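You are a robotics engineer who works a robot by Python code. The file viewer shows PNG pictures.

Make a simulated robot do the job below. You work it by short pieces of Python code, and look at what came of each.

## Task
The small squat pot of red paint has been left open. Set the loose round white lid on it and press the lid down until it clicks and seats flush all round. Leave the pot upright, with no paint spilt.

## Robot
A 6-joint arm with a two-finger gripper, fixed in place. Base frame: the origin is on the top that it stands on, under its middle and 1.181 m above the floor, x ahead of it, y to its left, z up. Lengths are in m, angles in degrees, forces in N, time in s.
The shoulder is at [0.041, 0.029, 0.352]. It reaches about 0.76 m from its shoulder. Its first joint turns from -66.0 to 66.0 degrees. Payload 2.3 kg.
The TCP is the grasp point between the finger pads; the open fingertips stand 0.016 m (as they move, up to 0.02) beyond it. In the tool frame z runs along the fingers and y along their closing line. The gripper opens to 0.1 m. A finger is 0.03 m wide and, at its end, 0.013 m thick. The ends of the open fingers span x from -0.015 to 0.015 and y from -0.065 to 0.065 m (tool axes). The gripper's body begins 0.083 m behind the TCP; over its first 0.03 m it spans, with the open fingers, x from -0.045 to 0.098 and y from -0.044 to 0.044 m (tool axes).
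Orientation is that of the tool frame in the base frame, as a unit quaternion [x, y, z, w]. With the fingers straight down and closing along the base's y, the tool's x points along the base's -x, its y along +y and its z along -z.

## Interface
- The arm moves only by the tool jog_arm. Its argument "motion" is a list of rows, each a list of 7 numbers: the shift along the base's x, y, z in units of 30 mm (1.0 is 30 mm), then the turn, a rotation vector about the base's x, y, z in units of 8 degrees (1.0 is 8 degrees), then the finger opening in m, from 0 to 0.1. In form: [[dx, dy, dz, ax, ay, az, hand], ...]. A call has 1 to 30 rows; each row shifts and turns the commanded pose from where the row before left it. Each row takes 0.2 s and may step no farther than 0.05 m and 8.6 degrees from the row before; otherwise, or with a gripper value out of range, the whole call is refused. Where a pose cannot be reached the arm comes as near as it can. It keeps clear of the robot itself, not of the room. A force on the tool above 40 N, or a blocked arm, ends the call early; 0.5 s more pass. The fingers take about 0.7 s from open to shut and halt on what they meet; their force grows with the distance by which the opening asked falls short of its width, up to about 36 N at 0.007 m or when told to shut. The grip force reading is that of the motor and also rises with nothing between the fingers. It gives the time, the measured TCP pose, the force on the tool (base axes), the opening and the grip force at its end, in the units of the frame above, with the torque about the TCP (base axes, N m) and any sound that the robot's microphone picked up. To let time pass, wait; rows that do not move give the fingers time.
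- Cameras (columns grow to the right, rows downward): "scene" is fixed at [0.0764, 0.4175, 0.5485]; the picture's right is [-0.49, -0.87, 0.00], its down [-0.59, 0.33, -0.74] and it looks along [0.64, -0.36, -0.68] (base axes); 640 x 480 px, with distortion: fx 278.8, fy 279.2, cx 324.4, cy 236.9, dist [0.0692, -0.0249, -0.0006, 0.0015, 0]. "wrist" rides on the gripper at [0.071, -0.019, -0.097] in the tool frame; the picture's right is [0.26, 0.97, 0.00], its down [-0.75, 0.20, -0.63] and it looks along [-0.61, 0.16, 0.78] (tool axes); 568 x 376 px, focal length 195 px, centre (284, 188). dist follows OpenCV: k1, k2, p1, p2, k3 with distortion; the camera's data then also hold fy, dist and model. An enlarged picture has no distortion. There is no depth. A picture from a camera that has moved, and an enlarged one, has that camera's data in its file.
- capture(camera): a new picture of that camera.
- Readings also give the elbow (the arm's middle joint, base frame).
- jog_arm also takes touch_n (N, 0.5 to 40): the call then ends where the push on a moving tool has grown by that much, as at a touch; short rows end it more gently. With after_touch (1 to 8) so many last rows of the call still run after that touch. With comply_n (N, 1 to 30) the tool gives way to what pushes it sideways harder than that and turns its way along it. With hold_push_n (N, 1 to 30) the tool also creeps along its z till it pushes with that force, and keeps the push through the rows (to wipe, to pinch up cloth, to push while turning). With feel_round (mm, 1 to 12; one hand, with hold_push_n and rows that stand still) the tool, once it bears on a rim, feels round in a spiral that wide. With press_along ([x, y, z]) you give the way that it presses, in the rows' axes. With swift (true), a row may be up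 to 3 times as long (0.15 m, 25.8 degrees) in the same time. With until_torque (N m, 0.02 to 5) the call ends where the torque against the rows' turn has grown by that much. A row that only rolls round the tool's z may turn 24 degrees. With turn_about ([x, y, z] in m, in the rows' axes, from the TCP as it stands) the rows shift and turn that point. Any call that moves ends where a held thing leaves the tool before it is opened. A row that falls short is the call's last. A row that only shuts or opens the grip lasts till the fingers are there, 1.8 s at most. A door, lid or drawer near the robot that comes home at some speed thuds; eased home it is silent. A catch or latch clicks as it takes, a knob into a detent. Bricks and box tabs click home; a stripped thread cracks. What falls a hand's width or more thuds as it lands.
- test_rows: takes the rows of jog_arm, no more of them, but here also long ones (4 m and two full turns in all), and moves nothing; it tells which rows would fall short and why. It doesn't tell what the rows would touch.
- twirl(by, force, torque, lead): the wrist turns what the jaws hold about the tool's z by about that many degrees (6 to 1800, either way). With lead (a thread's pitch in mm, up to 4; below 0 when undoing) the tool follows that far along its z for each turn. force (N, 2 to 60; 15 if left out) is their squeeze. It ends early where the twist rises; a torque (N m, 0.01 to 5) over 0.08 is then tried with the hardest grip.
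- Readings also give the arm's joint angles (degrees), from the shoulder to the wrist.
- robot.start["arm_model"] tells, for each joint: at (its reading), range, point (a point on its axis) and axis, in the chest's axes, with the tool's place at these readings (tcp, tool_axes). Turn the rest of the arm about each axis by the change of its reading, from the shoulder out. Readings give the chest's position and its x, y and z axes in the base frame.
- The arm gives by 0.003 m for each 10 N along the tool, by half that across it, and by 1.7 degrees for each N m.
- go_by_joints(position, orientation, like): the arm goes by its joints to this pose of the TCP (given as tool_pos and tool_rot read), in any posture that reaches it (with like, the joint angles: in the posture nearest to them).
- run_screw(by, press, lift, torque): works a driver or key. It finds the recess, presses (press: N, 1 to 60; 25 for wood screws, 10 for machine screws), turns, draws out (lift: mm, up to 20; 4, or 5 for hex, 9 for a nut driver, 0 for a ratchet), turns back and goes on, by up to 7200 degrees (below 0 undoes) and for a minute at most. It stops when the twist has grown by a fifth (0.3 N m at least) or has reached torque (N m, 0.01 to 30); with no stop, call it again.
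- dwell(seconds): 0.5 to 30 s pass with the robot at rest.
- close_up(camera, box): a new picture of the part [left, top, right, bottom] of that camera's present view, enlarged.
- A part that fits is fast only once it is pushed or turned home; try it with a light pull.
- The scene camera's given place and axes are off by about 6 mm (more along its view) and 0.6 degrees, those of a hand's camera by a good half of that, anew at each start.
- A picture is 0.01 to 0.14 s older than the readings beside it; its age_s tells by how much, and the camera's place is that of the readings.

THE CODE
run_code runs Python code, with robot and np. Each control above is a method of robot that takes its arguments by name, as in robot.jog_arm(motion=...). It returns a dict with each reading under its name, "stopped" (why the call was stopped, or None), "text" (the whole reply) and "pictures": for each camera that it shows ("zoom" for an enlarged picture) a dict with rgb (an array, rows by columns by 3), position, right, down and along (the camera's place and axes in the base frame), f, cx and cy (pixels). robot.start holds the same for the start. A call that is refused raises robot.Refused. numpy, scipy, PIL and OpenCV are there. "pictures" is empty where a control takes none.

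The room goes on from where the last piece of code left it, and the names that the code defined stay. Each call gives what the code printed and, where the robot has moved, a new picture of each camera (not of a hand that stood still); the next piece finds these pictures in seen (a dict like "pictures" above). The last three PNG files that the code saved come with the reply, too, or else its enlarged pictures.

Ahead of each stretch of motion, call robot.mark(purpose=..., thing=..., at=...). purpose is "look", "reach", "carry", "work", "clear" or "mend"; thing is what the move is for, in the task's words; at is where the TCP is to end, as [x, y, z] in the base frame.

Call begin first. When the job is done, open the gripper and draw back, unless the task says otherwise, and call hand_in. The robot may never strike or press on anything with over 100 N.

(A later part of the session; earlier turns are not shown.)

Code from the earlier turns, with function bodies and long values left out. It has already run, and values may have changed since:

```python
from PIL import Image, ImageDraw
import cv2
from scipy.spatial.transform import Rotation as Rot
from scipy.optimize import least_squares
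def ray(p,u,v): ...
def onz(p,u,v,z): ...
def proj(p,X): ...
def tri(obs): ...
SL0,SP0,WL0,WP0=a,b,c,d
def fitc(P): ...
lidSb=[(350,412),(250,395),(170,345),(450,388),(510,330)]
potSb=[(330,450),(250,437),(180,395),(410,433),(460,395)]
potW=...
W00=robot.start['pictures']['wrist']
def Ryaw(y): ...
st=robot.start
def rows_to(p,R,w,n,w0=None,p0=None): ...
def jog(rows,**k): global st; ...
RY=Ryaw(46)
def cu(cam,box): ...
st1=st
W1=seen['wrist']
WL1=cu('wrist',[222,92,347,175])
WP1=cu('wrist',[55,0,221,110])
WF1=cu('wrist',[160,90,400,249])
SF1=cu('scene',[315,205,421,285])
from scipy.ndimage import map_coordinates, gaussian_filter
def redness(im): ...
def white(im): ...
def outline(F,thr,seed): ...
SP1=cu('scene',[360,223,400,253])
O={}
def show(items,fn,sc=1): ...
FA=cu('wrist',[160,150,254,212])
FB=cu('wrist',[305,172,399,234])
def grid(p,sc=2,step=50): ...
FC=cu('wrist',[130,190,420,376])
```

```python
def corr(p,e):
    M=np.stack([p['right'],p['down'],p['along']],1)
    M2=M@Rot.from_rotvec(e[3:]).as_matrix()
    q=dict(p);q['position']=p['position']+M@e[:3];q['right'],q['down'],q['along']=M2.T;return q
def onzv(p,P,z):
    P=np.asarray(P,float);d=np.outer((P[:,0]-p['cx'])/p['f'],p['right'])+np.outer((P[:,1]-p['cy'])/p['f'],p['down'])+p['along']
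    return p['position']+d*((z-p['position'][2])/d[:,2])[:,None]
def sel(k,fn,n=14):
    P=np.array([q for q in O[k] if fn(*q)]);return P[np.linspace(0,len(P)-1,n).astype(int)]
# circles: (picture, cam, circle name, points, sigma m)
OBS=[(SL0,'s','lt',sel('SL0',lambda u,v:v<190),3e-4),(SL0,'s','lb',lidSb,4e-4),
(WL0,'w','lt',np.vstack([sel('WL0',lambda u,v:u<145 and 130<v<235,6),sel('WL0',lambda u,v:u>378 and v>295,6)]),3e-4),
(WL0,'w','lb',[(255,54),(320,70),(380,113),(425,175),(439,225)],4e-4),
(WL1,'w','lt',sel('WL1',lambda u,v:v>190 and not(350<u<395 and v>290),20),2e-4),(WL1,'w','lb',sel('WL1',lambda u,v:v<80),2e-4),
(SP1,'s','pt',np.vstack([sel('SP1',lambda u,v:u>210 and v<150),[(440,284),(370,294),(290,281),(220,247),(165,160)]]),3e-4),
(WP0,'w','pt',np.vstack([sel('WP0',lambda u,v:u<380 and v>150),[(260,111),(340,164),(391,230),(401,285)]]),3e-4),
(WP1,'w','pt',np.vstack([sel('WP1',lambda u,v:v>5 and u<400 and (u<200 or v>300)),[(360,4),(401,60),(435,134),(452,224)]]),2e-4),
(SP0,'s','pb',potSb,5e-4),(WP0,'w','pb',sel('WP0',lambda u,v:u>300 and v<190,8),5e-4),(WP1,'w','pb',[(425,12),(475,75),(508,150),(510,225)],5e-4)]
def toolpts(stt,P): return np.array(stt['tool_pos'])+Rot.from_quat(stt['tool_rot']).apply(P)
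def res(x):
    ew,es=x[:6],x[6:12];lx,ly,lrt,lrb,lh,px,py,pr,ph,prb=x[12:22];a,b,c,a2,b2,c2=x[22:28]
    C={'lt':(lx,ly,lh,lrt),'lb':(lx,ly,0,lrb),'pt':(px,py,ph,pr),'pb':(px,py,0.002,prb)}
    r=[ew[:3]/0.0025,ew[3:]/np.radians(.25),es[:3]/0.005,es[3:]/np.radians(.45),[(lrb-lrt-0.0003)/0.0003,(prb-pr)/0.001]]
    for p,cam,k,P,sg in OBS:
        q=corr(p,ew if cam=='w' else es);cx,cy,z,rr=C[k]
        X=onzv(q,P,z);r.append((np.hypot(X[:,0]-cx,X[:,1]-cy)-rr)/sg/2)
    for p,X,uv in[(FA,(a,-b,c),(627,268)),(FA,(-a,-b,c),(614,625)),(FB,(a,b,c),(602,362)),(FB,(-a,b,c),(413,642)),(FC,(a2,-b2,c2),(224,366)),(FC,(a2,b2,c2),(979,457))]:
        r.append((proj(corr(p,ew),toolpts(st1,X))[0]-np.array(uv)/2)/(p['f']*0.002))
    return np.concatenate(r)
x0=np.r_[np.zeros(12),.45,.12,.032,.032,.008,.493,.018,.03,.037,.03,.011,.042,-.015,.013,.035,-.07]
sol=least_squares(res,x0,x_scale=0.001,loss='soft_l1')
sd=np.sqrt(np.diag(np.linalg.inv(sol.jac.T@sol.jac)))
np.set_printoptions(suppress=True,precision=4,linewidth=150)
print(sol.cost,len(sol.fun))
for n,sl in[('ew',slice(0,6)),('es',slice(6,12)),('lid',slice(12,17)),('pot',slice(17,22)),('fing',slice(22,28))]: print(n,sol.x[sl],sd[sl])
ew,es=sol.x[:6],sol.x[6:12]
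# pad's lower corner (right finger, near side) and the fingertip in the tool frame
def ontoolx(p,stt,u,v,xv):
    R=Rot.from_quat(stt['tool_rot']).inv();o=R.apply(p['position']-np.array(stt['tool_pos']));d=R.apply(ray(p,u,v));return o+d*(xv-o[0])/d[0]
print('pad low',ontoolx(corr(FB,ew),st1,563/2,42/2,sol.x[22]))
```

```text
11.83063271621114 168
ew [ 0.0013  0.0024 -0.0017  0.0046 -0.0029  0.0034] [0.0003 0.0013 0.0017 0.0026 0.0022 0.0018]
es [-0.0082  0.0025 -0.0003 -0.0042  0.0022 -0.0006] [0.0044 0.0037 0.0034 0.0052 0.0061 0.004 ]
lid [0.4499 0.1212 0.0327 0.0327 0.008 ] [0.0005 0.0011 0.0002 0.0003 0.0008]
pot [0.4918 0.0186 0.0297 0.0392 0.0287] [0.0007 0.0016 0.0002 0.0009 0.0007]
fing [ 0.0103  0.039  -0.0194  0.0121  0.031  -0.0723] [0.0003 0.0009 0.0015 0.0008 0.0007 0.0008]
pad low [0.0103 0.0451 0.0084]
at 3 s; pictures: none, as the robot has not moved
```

```python
robot.mark(purpose='reach',thing='white lid',at=[0.450,0.121,0.021])
jog(rows_to([0.450,0.121,0.0245],RY,0.080,6,w0=0.088))
st2=st
WL2=cu('wrist',[170,100,400,252]);SL2=cu('scene',[325,240,391,290])
grid(WL2).save('w.png');grid(SL2).save('s.png')
```

```text
t: 4.1
tool_pos: [0.4501, 0.1193, 0.0225]
tool_rot: [-0.389, 0.921, -0.002, 0.0]
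wrist_force: [0.2, -0.3, -0.6]
torque: [0.02, -0.02, -0.01]
width: 0.0817
grip_force: 0.1
joint angles: [-15.1, 67.5, 0.0, 86.1, -0.6, 26.5, -30.1]
elbow: [0.3216, 0.0901, 0.4438]
joints allow a turn about the tool's z of: [200.0, -140.0]
chest position: [0.0001, -0.0001, 0.3527]
chest axes: [[1.0, 0.0, 0.0], [0.0, 1.0, 0.0], [0.0, 0.0, 1.0]]
stopped: None
at 4 s; pictures: scene, wrist, w.png, s.png
```

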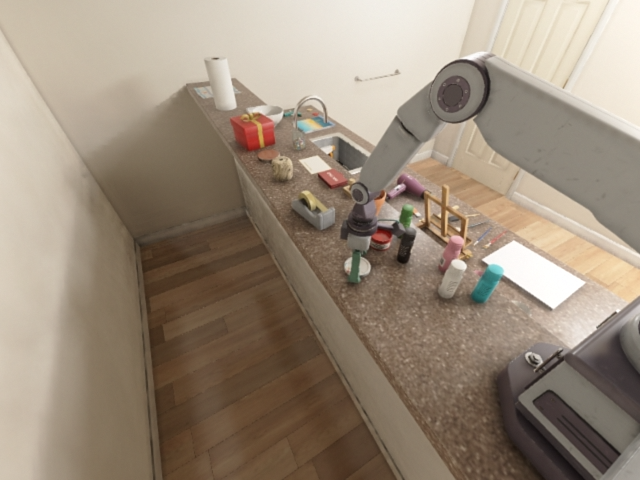

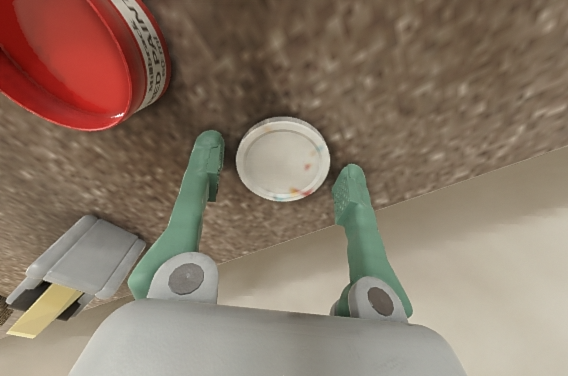

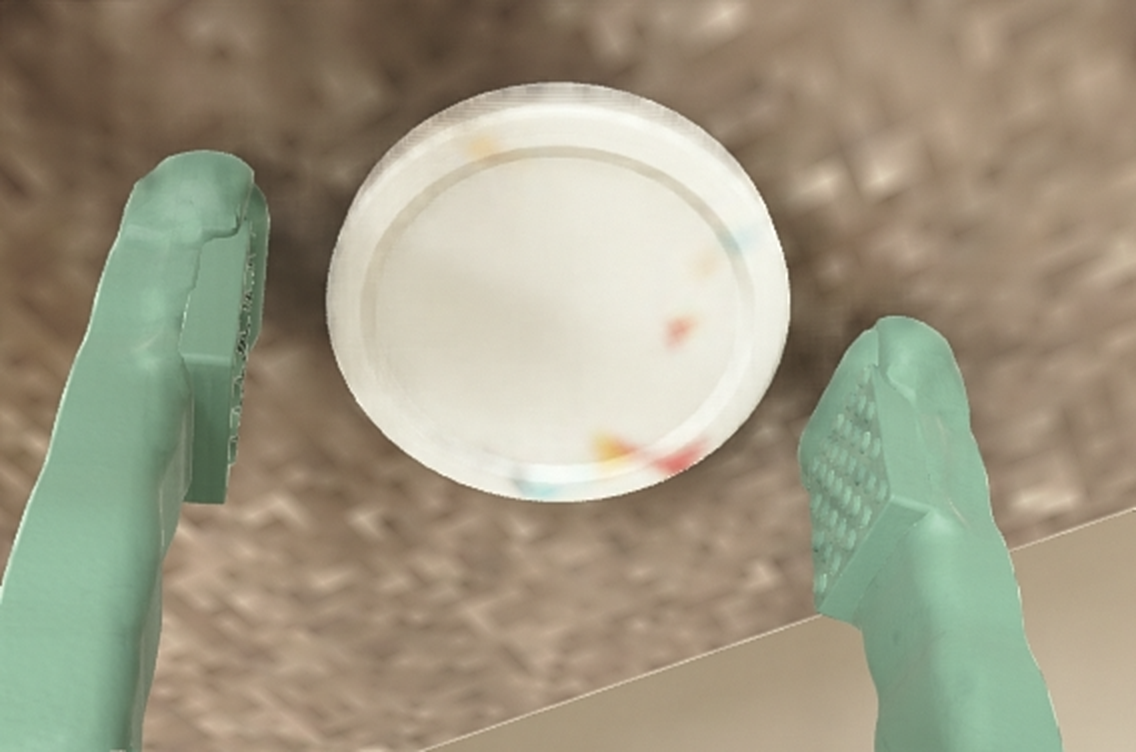

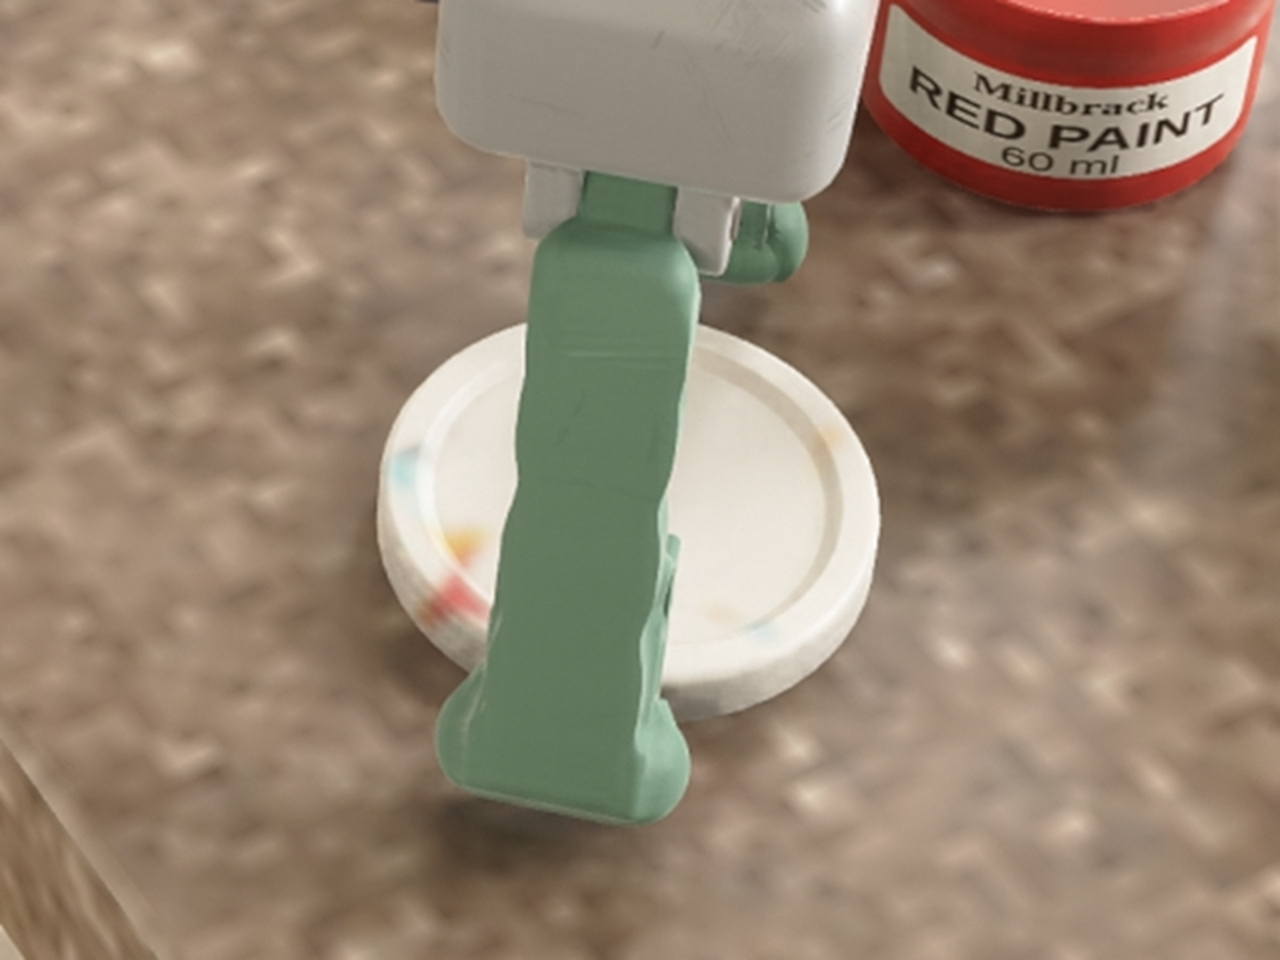

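```python
WP2=cu('wrist',[0,0,212,140]);WL2=cu('wrist',[210,110,358,208])
O['WL2']=outline(white(WL2['rgb']),130,(284,190));O['WP2']=outline(redness(WP2['rgb']),0.24,(200,200))
show([(WL2,O['WL2'][::4]),(WP2,O['WP2'][::4])],'o.png',2)
q=corr(WL2,ew)
for z in(0.006,0.008,0.01):
    print(z,fitc(onzv(q,[(u,v) for u,v in O['WL2'] if v>200 and u<340 or (v>200 and u>410)],z)),fitc(onzv(q,[(u,v) for u,v in O['WL2'] if v<80],0)))
q=corr(WP2,ew)
for z in(0.037,0.039,0.041):
    print(z,fitc(onzv(q,[(u,v) for u,v in O['WP2'] if v>200 and 3<u<290],z)))
for s_,p in((robot.start,W00),(st1,W1),(st2,WL2)):
    print(Rot.from_quat(s_['tool_rot']).inv().apply(p['position']-np.array(s_['tool_pos'])))
```

```text
0.006 (array([0.4504, 0.1217]), np.float64(0.0326), np.float64(9e-05)) (array([0.4498, 0.121 ]), np.float64(0.0324), np.float64(5e-05))
0.008 (array([0.4498, 0.1206]), np.float64(0.032), np.float64(8e-05)) (array([0.4498, 0.121 ]), np.float64(0.0324), np.float64(5e-05))
0.01 (array([0.4491, 0.1195]), np.float64(0.0314), np.float64(8e-05)) (array([0.4498, 0.121 ]), np.float64(0.0324), np.float64(5e-05))
0.037 (array([0.4911, 0.0182]), np.float64(0.0308), np.float64(0.00016))
0.039 (array([0.4893, 0.0192]), np.float64(0.03), np.float64(0.00015))
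0.041 (array([0.4874, 0.0201]), np.float64(0.0293), np.float64(0.00015))
[ 0.0723 -0.0195 -0.0979]
[ 0.0727 -0.0196 -0.0969]
[ 0.071  -0.0179 -0.097 ]
at 4 s; pictures: o.png
```

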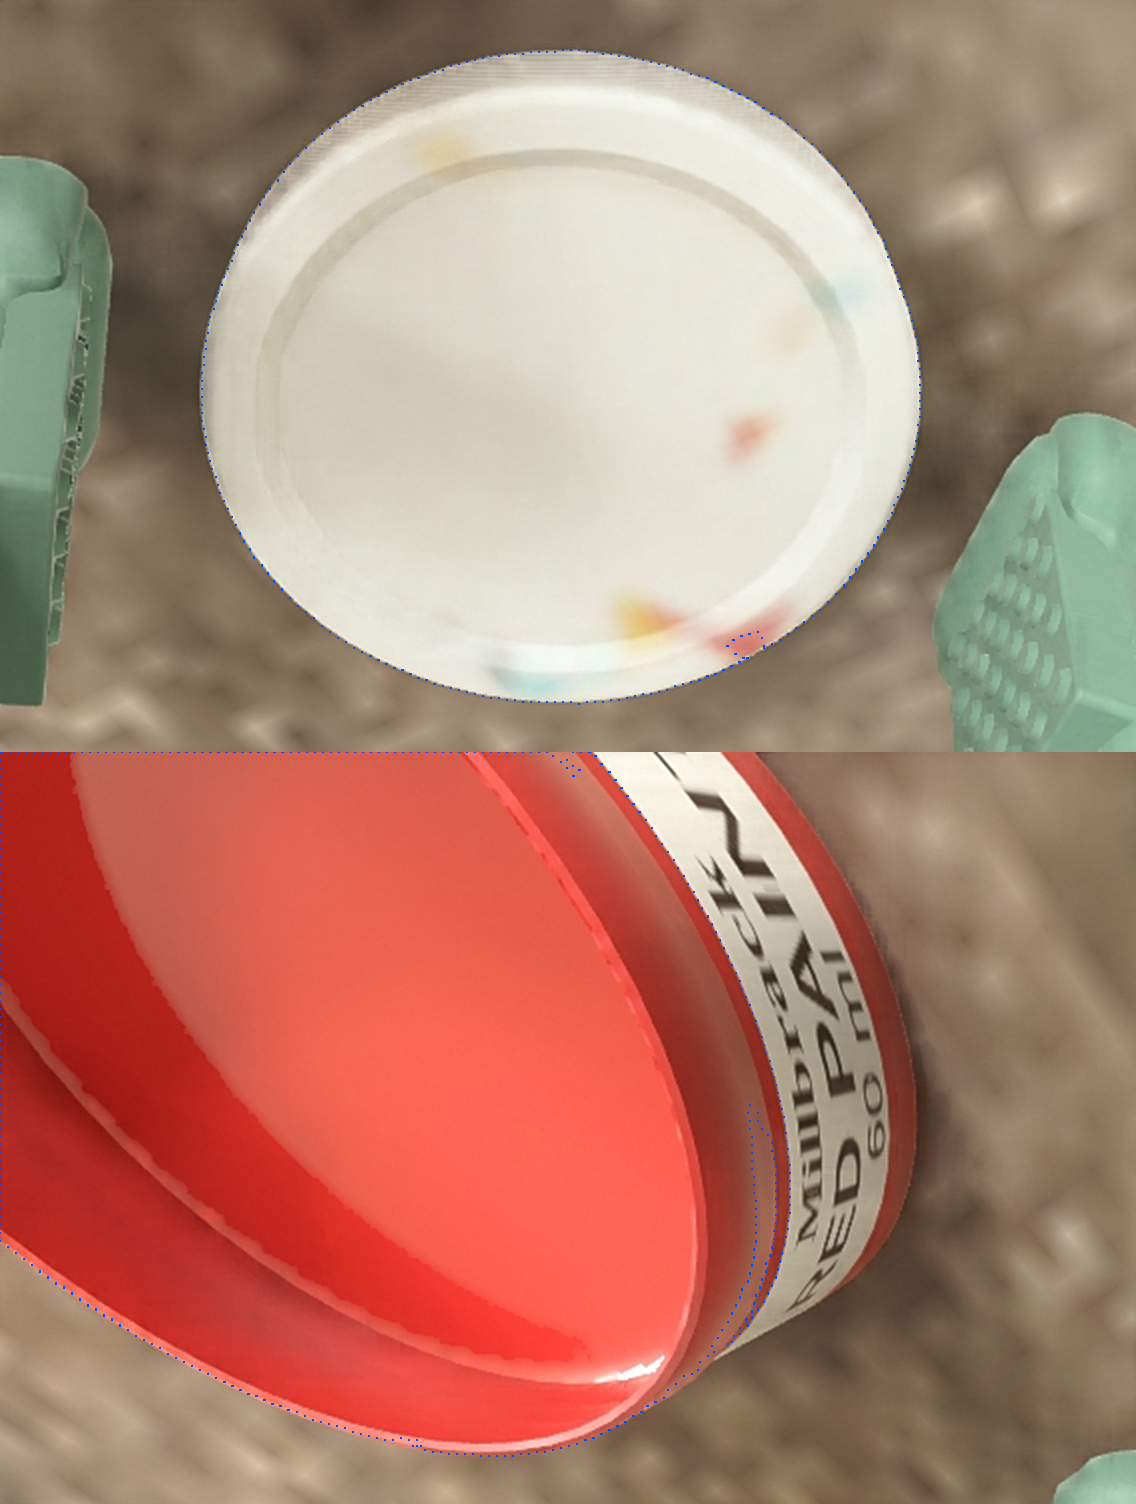

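```python
def row(dx=0,dy=0,dz=0,w=0.058,rv=(0,0,0)): return [dx/0.03,dy/0.03,dz/0.03,rv[0]/8,rv[1]/8,rv[2]/8,w]
jog([row(-0.0003,0.0004,-0.0012,0.074),row(0,0.0002,-0.0006,0.068),row(w=0.063),row(w=0.058),row(w=0.058),row(w=0.058)])
st3=st
WL3=cu('wrist',[185,100,385,232]);SL3=cu('scene',[325,240,391,290])
grid(WL3).save('w.png');grid(SL3).save('s.png')
```

```text
t: 5.9
tool_pos: [0.4489, 0.1208, 0.0221]
tool_rot: [-0.389, 0.921, 0.002, 0.001]
wrist_force: [-0.1, -0.3, 0.6]
mean force: [0.54, -0.17, 1.0]
torque: [-0.01, 0.01, 0.0]
width: 0.0684
grip_force: 34.7
joint angles: [-14.9, 67.7, 0.0, 86.1, 0.6, 26.2, -31.5]
elbow: [0.3232, 0.0843, 0.4382]
joints allow a turn about the tool's z of: [200.0, -140.0]
chest position: [0.0001, -0.0001, 0.3527]
chest axes: [[1.0, 0.0, 0.0], [0.0, 1.0, 0.0], [0.0, 0.0, 1.0]]
stopped: None
at 6 s; pictures: scene, wrist, w.png, s.png
```

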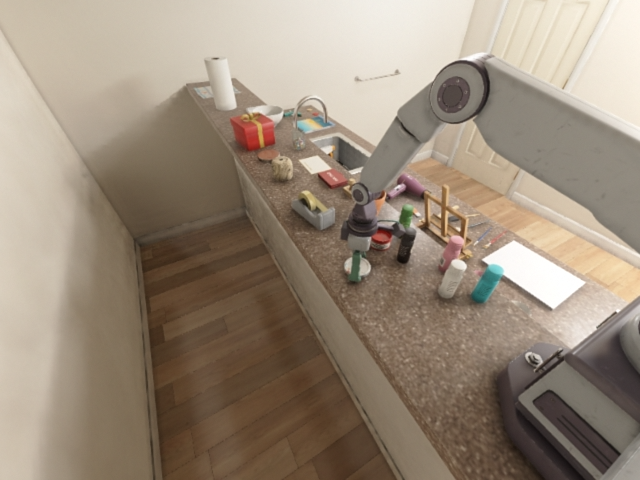

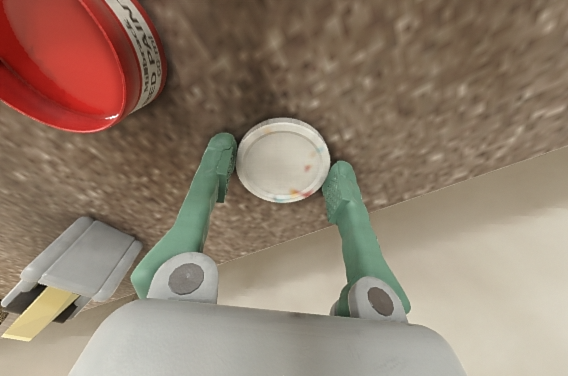

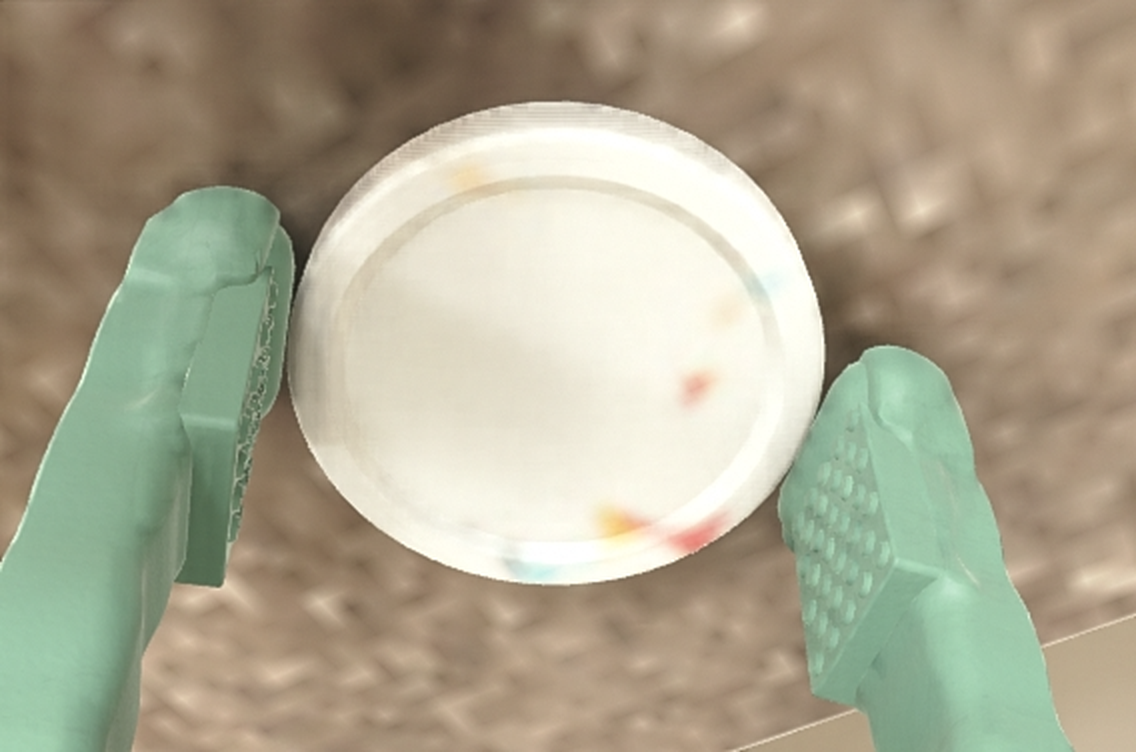

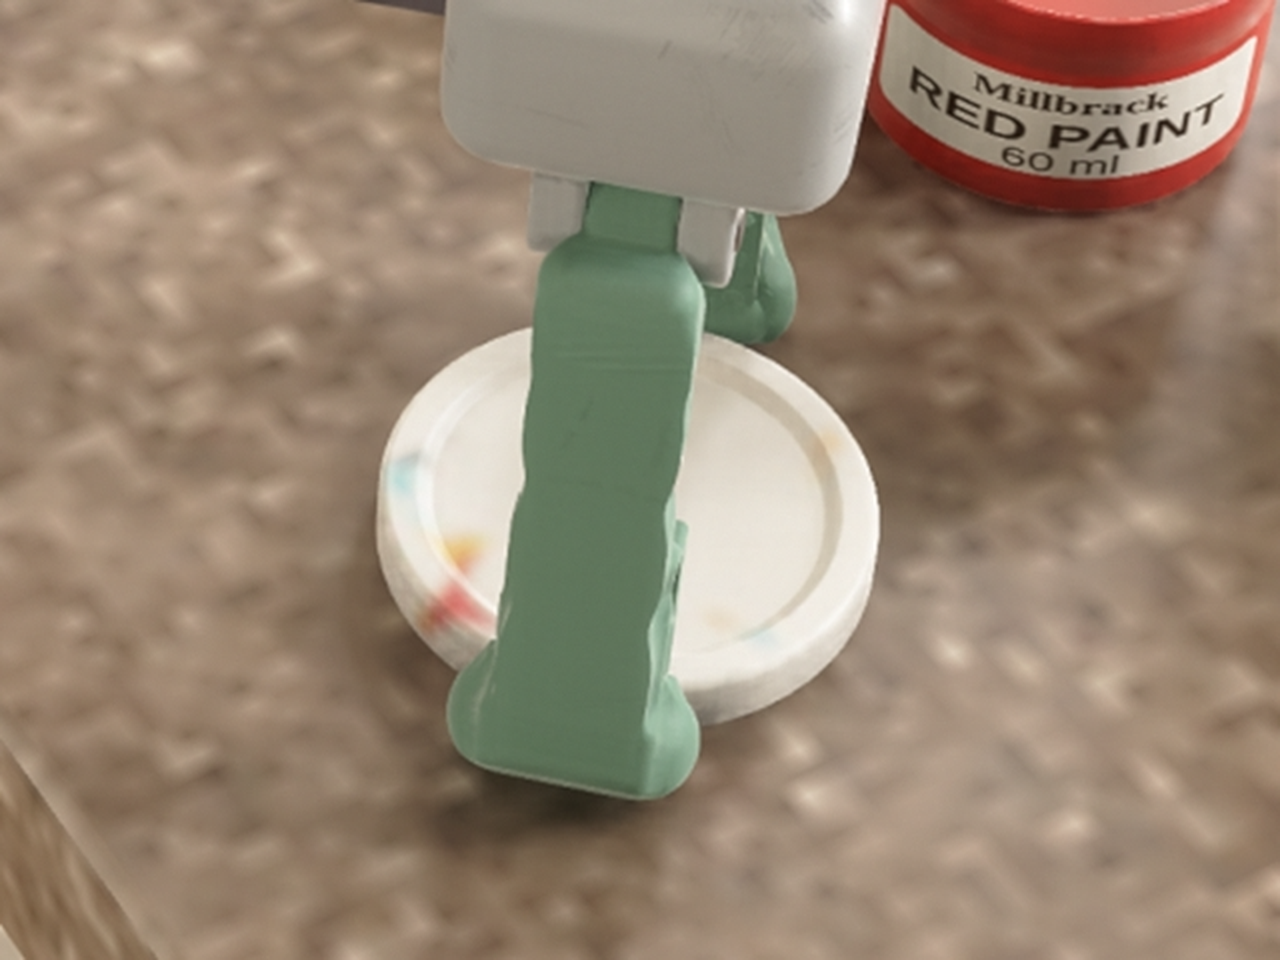

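```python
def bez(P,n,w,w0=None,rv=(0,0,0)):
    P=np.array(P,float);t=np.linspace(0,1,n+1);s=(1-np.cos(np.pi*t))/2;s=s[:,None]
    B=(1-s)**3*P[0]+3*(1-s)**2*s*P[1]+3*(1-s)*s**2*P[2]+s**3*P[3]
    w0=w if w0 is None else w0
    return [row(*map(float,d),w=float(w0+(w-w0)*q),rv=[float(k*r) for r in rv]) for d,q,k in zip(np.diff(B,axis=0),s[1:,0],np.diff(s[:,0]))],B
rows,B=bez([[0.450,0.121,0.021],[0.450,0.121,0.098],[0.465,0.084,0.108],[0.491,0.019,0.092]],11,0.058)
print(B)
robot.mark(purpose='carry',thing='white lid',at=[0.491,0.019,0.092])
jog(rows)
st4=st
WL4=cu('wrist',[170,65,400,217]);SL4=cu('scene',[347,200,420,255])
grid(WL4).save('w.png');grid(SL4).save('s.png')
```

```text
[[0.45   0.121  0.021 ]
 [0.45   0.121  0.0256]
 [0.4503 0.1203 0.0381]
 [0.4513 0.1177 0.0551]
 [0.4537 0.1117 0.0724]
 [0.458  0.1013 0.0863]
 [0.4639 0.0865 0.095 ]
 [0.4711 0.0686 0.0983]
 [0.4785 0.0501 0.0977]
 [0.485  0.0339 0.0953]
 [0.4894 0.0229 0.0929]
 [0.491  0.019  0.092 ]]
t: 8.6
tool_pos: [0.4906, 0.0187, 0.0907]
tool_rot: [-0.389, 0.921, 0.002, 0.001]
wrist_force: [0.1, -0.1, -0.2]
torque: [0.01, -0.01, 0.01]
width: 0.0684
grip_force: 34.7
joint angles: [-2.1, 60.0, 0.0, 81.4, 0.4, 38.7, -44.1]
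elbow: [0.3192, 0.0129, 0.4802]
joints allow a turn about the tool's z of: [210.0, -130.0]
chest position: [0.0001, -0.0001, 0.3527]
chest axes: [[1.0, 0.0, 0.0], [0.0, 1.0, 0.0], [0.0, 0.0, 1.0]]
stopped: None
at 9 s; pictures: scene, wrist, w.png, s.png
```

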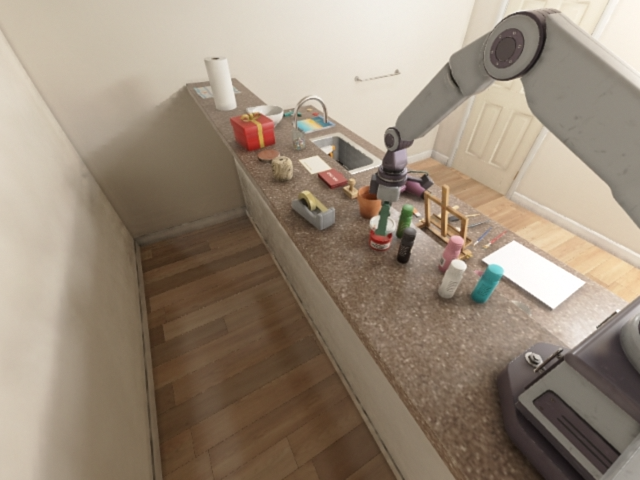

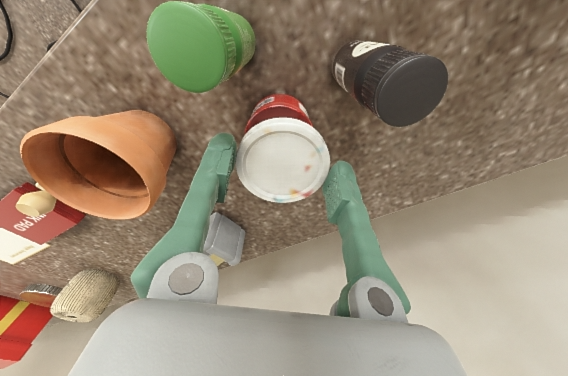

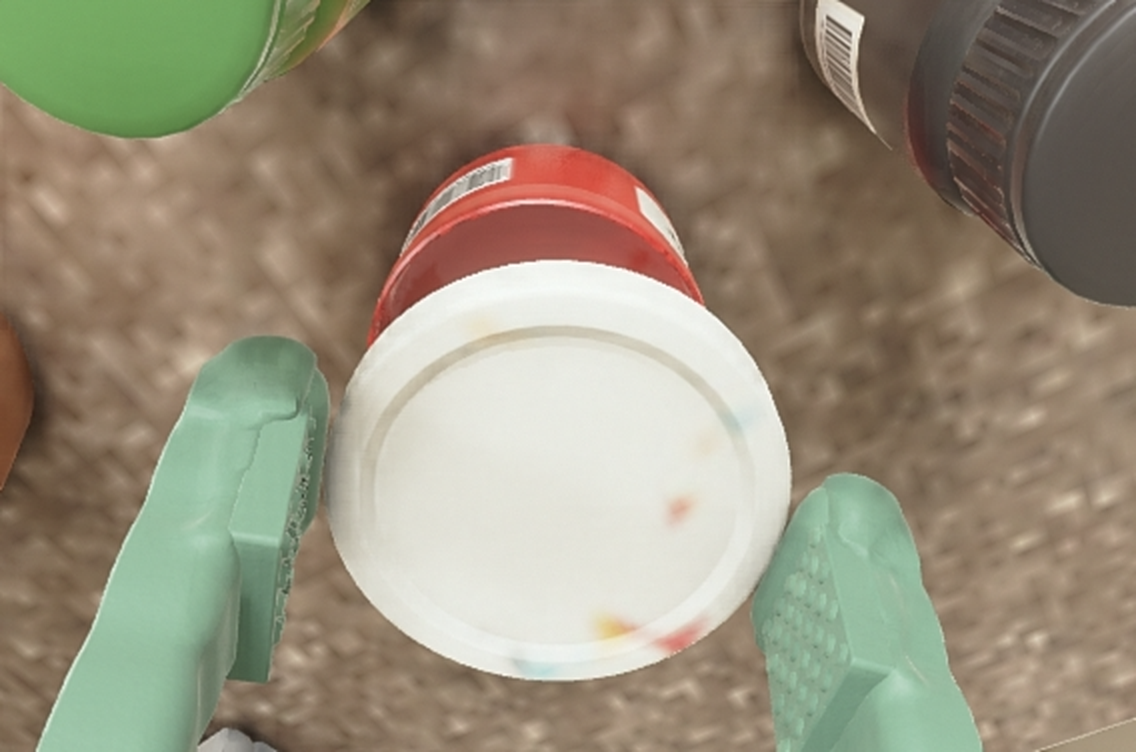

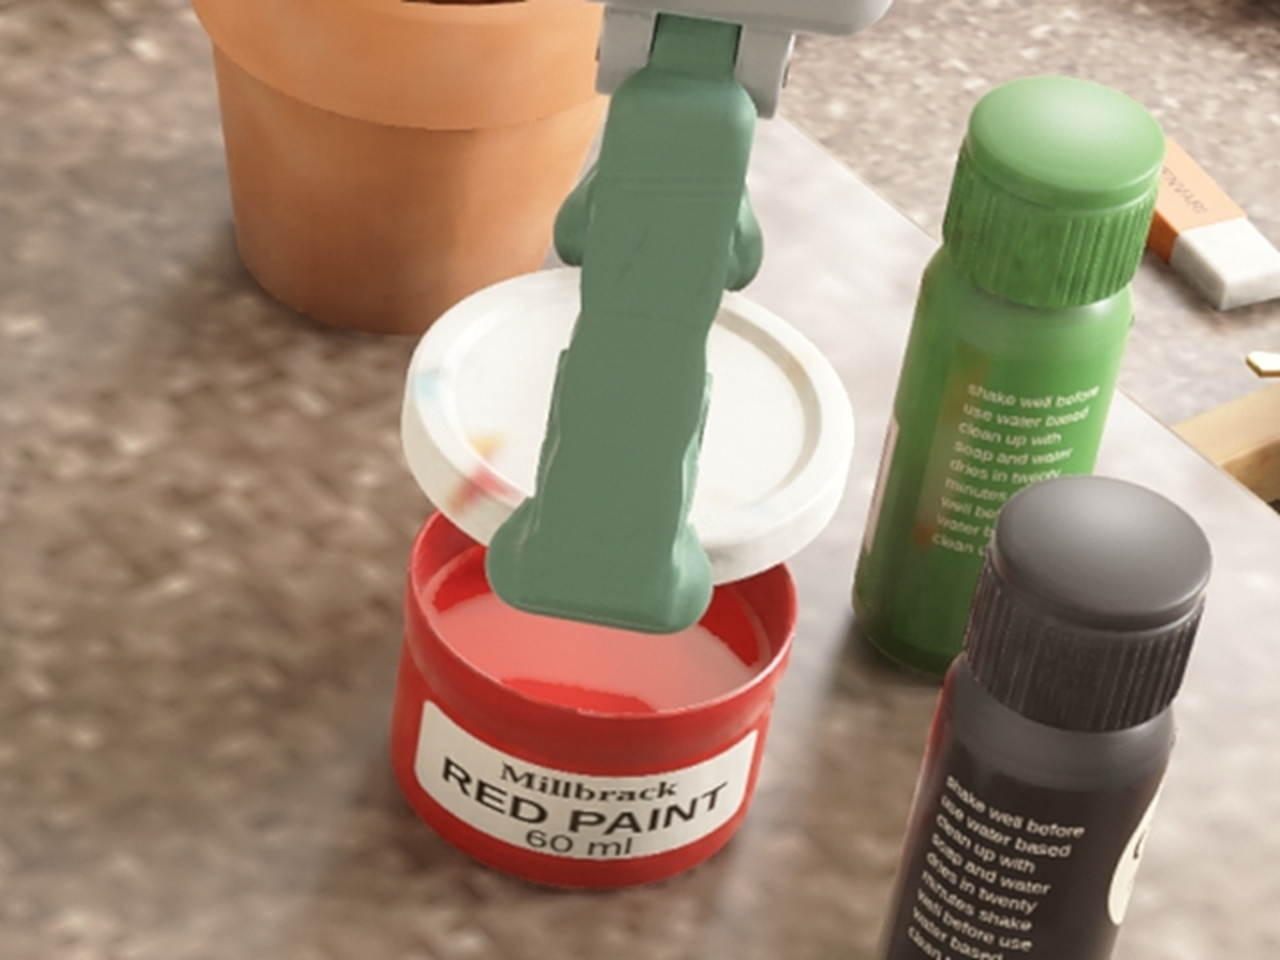

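```python
WP4=cu('wrist',[232,85,326,147]);WH4=cu('wrist',[210,110,358,208]);SH4=cu('scene',[355,210,411,252])
O['WH4']=outline(white(WH4['rgb']),150,(284,190));O['SH4']=outline(white(SH4['rgb']),195,(420,180))
grid(WP4).save('a.png');show([(WH4,O['WH4'][::4])],'b.png',2);show([(SH4,O['SH4'][::4])],'c.png',2)
```

```text
at 9 s; pictures: a.png, b.png, c.png
```

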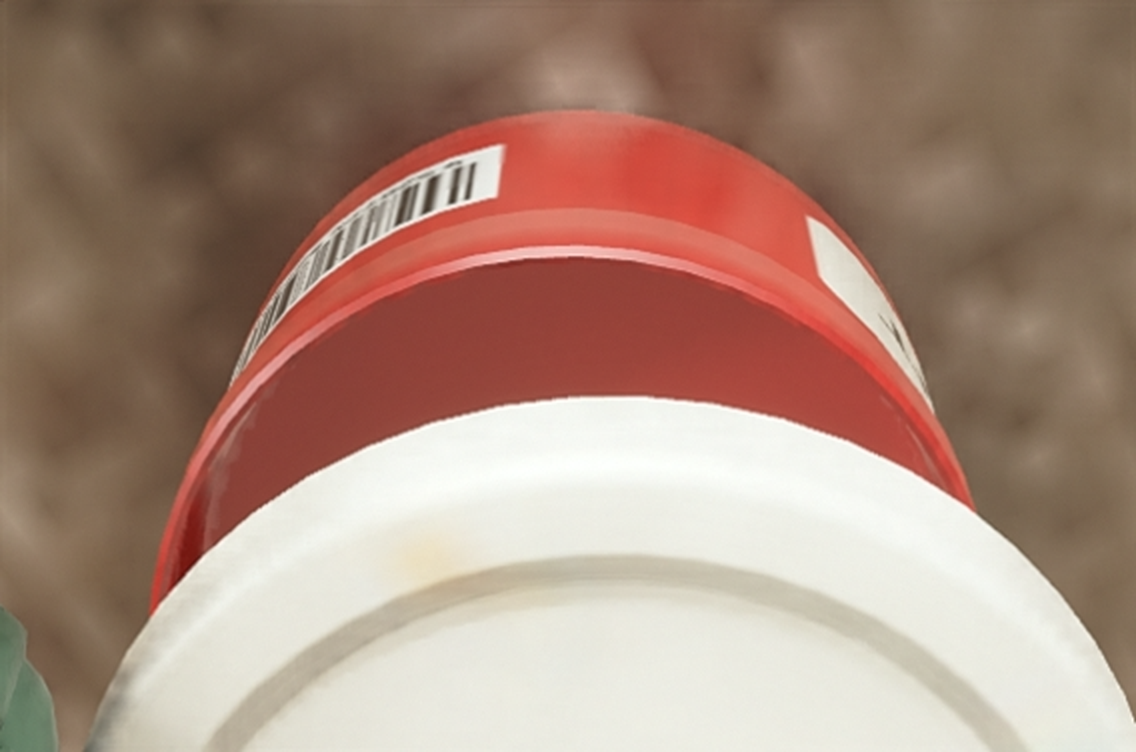

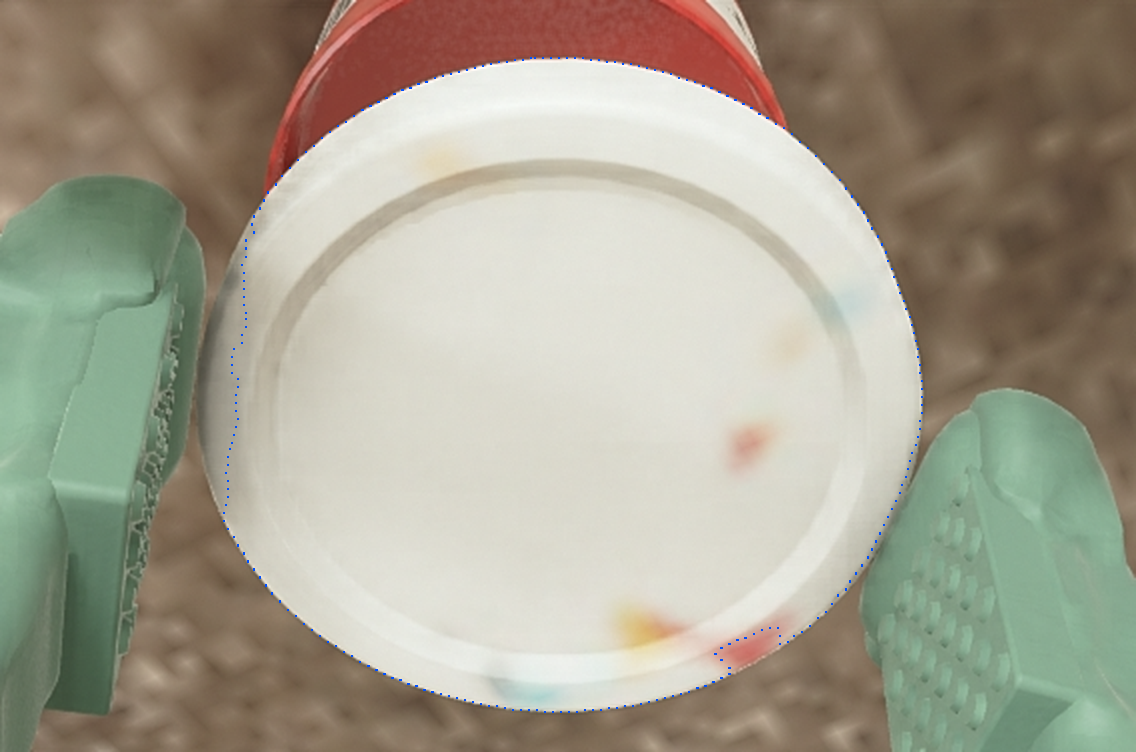

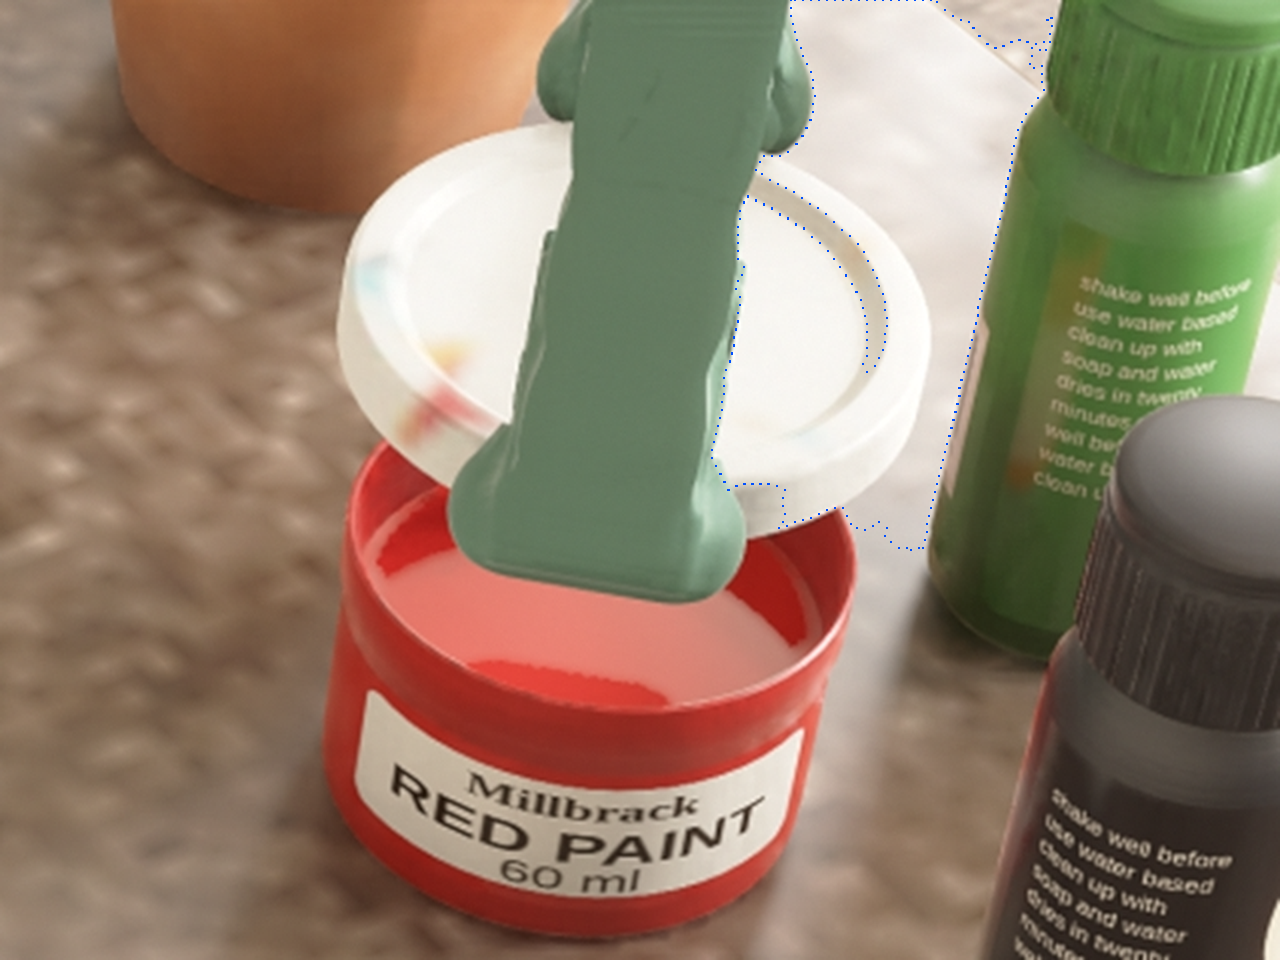

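```python
h=lambda P:np.array(P,float)/2-0.25
view={id(WL0):0,id(WP0):0,id(WL1):1,id(WP1):1,id(WL2):2,id(WP2):2,id(WP4):3,id(WH4):3}
OBS2=OBS+[
(WL2,'w','lt',sel('WL2',lambda u,v:v>230 and not(350<u<400),20),2e-4),(WL2,'w','lb',sel('WL2',lambda u,v:v<80),2e-4),
(WP2,'w','pt',np.vstack([sel('WP2',lambda u,v:v>200 and 3<u<290),h([(480,8),(610,198),(680,358),(706,500)])]),2e-4),
(WP4,'w','pt',h([(153,590),(175,503),(215,415),(290,343),(380,288),(480,254),(570,245),(680,258),(780,297),(870,355),(935,425),(968,492)]),2e-4),
(WP4,'w','pb',h([(400,160),(490,120),(580,110),(680,126),(770,170)]),4e-4),
(WH4,'w','ht',sel('WH4',lambda u,v:(v>270 and not(350<u<400)) or (u>430 and v>200),20),2e-4),(WH4,'w','hb',sel('WH4',lambda u,v:v<80),2e-4),
(SH4,'s','ht',h([(352,240),(385,187),(450,146),(540,124),(830,187),(890,240),(925,305)]),3e-4),
(SH4,'s','hb',h([(350,385),(385,438),(445,485),(760,535),(835,507),(885,462)]),3e-4),
(SH4,'s','pt',h([(358,475),(349,520),(375,600),(450,668),(550,706),(650,714),(750,695),(825,648),(857,575)]),4e-4)]
def res2(x,det=False):
    ew,es=x[:6],x[6:12];lx,ly,lrt,lrb,lh,px,py,pr,ph,prb=x[12:22];hx,hy,hz=x[22:25];V=x[25:].reshape(-1,6)
    C={'lt':(lx,ly,lh,lrt),'lb':(lx,ly,0,lrb),'pt':(px,py,ph,pr),'pb':(px,py,0.001,prb),'ht':(px+hx,py+hy,hz+lh,lrt),'hb':(px+hx,py+hy,hz,lrb)}
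    r=[ew[:3]/0.0025,ew[3:]/np.radians(.25),es[:3]/0.005,es[3:]/np.radians(.45),[(lrb-lrt-0.0003)/0.0003,(prb-pr)/0.001],V[:,:3].ravel()/0.0007,V[:,3:].ravel()/np.radians(.15)]
    for p,cam,k,P,sg in OBS2:
        q=corr(p,ew+V[view[id(p)]] if cam=='w' else es);cx,cy,z,rr=C[k]
        X=onzv(q,P,z);d=(np.hypot(X[:,0]-cx,X[:,1]-cy)-rr);r.append(d/sg/1.5)
        if det: print(cam,k,round(d.mean()*1e3,2),round(d.std()*1e3,2))
    return np.concatenate(r)
s2=least_squares(res2,np.r_[sol.x[:22],0,0,0.07,np.zeros(24)],x_scale=0.001,loss='soft_l1')
sd=np.sqrt(np.diag(np.linalg.inv(s2.jac.T@s2.jac)));res2(s2.x,True)
for n,sl in[('ew',slice(0,6)),('es',slice(6,12)),('lid',slice(12,17)),('pot',slice(17,22)),('held-pot',slice(22,25))]: print(n,s2.x[sl],sd[sl])
print(s2.x[25:].reshape(-1,6))
```

```text
s lt -0.01 0.07
s lb -0.03 0.41
w lt 0.08 0.08
w lb -0.18 0.36
w lt 0.03 0.11
w lb -0.01 0.14
s pt -0.1 0.31
w pt 0.07 0.13
w pt 0.07 0.18
s pb 0.16 0.29
w pb 0.11 0.14
w pb -0.33 0.33
w lt -0.03 0.1
w lb -0.02 0.09
w pt -0.07 0.18
w pt 0.03 0.17
w pb -0.12 0.09
w ht -0.04 0.19
w hb 0.03 0.08
s ht 0.07 0.12
s hb -0.07 0.17
s pt -0.07 0.2
ew [-0.0011  0.002  -0.0047  0.002   0.0017  0.0007] [0.0018 0.0015 0.0022 0.003  0.0029 0.0033]
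es [-0.0055  0.0041 -0.0025  0.0007 -0.0005 -0.0003] [0.0036 0.0031 0.004  0.0041 0.0047 0.0034]
lid [0.4512 0.1191 0.0329 0.033  0.0082] [0.0017 0.0018 0.0002 0.0002 0.0004]
pot [0.4944 0.0155 0.03   0.0387 0.0289] [0.0018 0.0022 0.0002 0.0005 0.0003]
held-pot [-0.0013  0.0026  0.0701] [0.0002 0.0002 0.0006]
[[-0.0001  0.     -0.      0.     -0.     -0.0014]
 [-0.0006 -0.0005  0.0005  0.0007  0.0003  0.0011]
 [ 0.      0.     -0.001  -0.0004 -0.0014 -0.0003]
 [ 0.0006  0.0007  0.      0.0004  0.0019  0.0008]]
at 9 s; pictures: none, as the robot has not moved
```

```python
robot.mark(purpose='carry',thing='white lid',at=[0.492,0.0163,0.057])
d=np.array([0.0013,-0.0026,-0.026])
rows,B=bez([0*d,d/3,2*d/3,d],4,0.058)
jog(rows)
st5=st
WH5=cu('wrist',[200,98,366,208]);SH5=cu('scene',[355,213,411,255])
grid(WH5).save('a.png');grid(SH5).save('c.png')
```

```text
t: 9.9
tool_pos: [0.4932, 0.0163, 0.0656]
tool_rot: [-0.389, 0.921, 0.002, 0.001]
wrist_force: [-0.5, 0.0, -0.6]
torque: [-0.04, -0.03, -0.01]
width: 0.0684
grip_force: 34.5
joint angles: [-1.8, 64.1, 0.0, 79.4, 0.4, 36.6, -44.4]
elbow: [0.3306, 0.0113, 0.4599]
joints allow a turn about the tool's z of: [210.0, -120.0]
chest position: [0.0001, -0.0001, 0.3527]
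chest axes: [[1.0, 0.0, 0.0], [0.0, 1.0, 0.0], [0.0, 0.0, 1.0]]
stopped: None
at 10 s; pictures: scene, wrist, a.png, c.png
```

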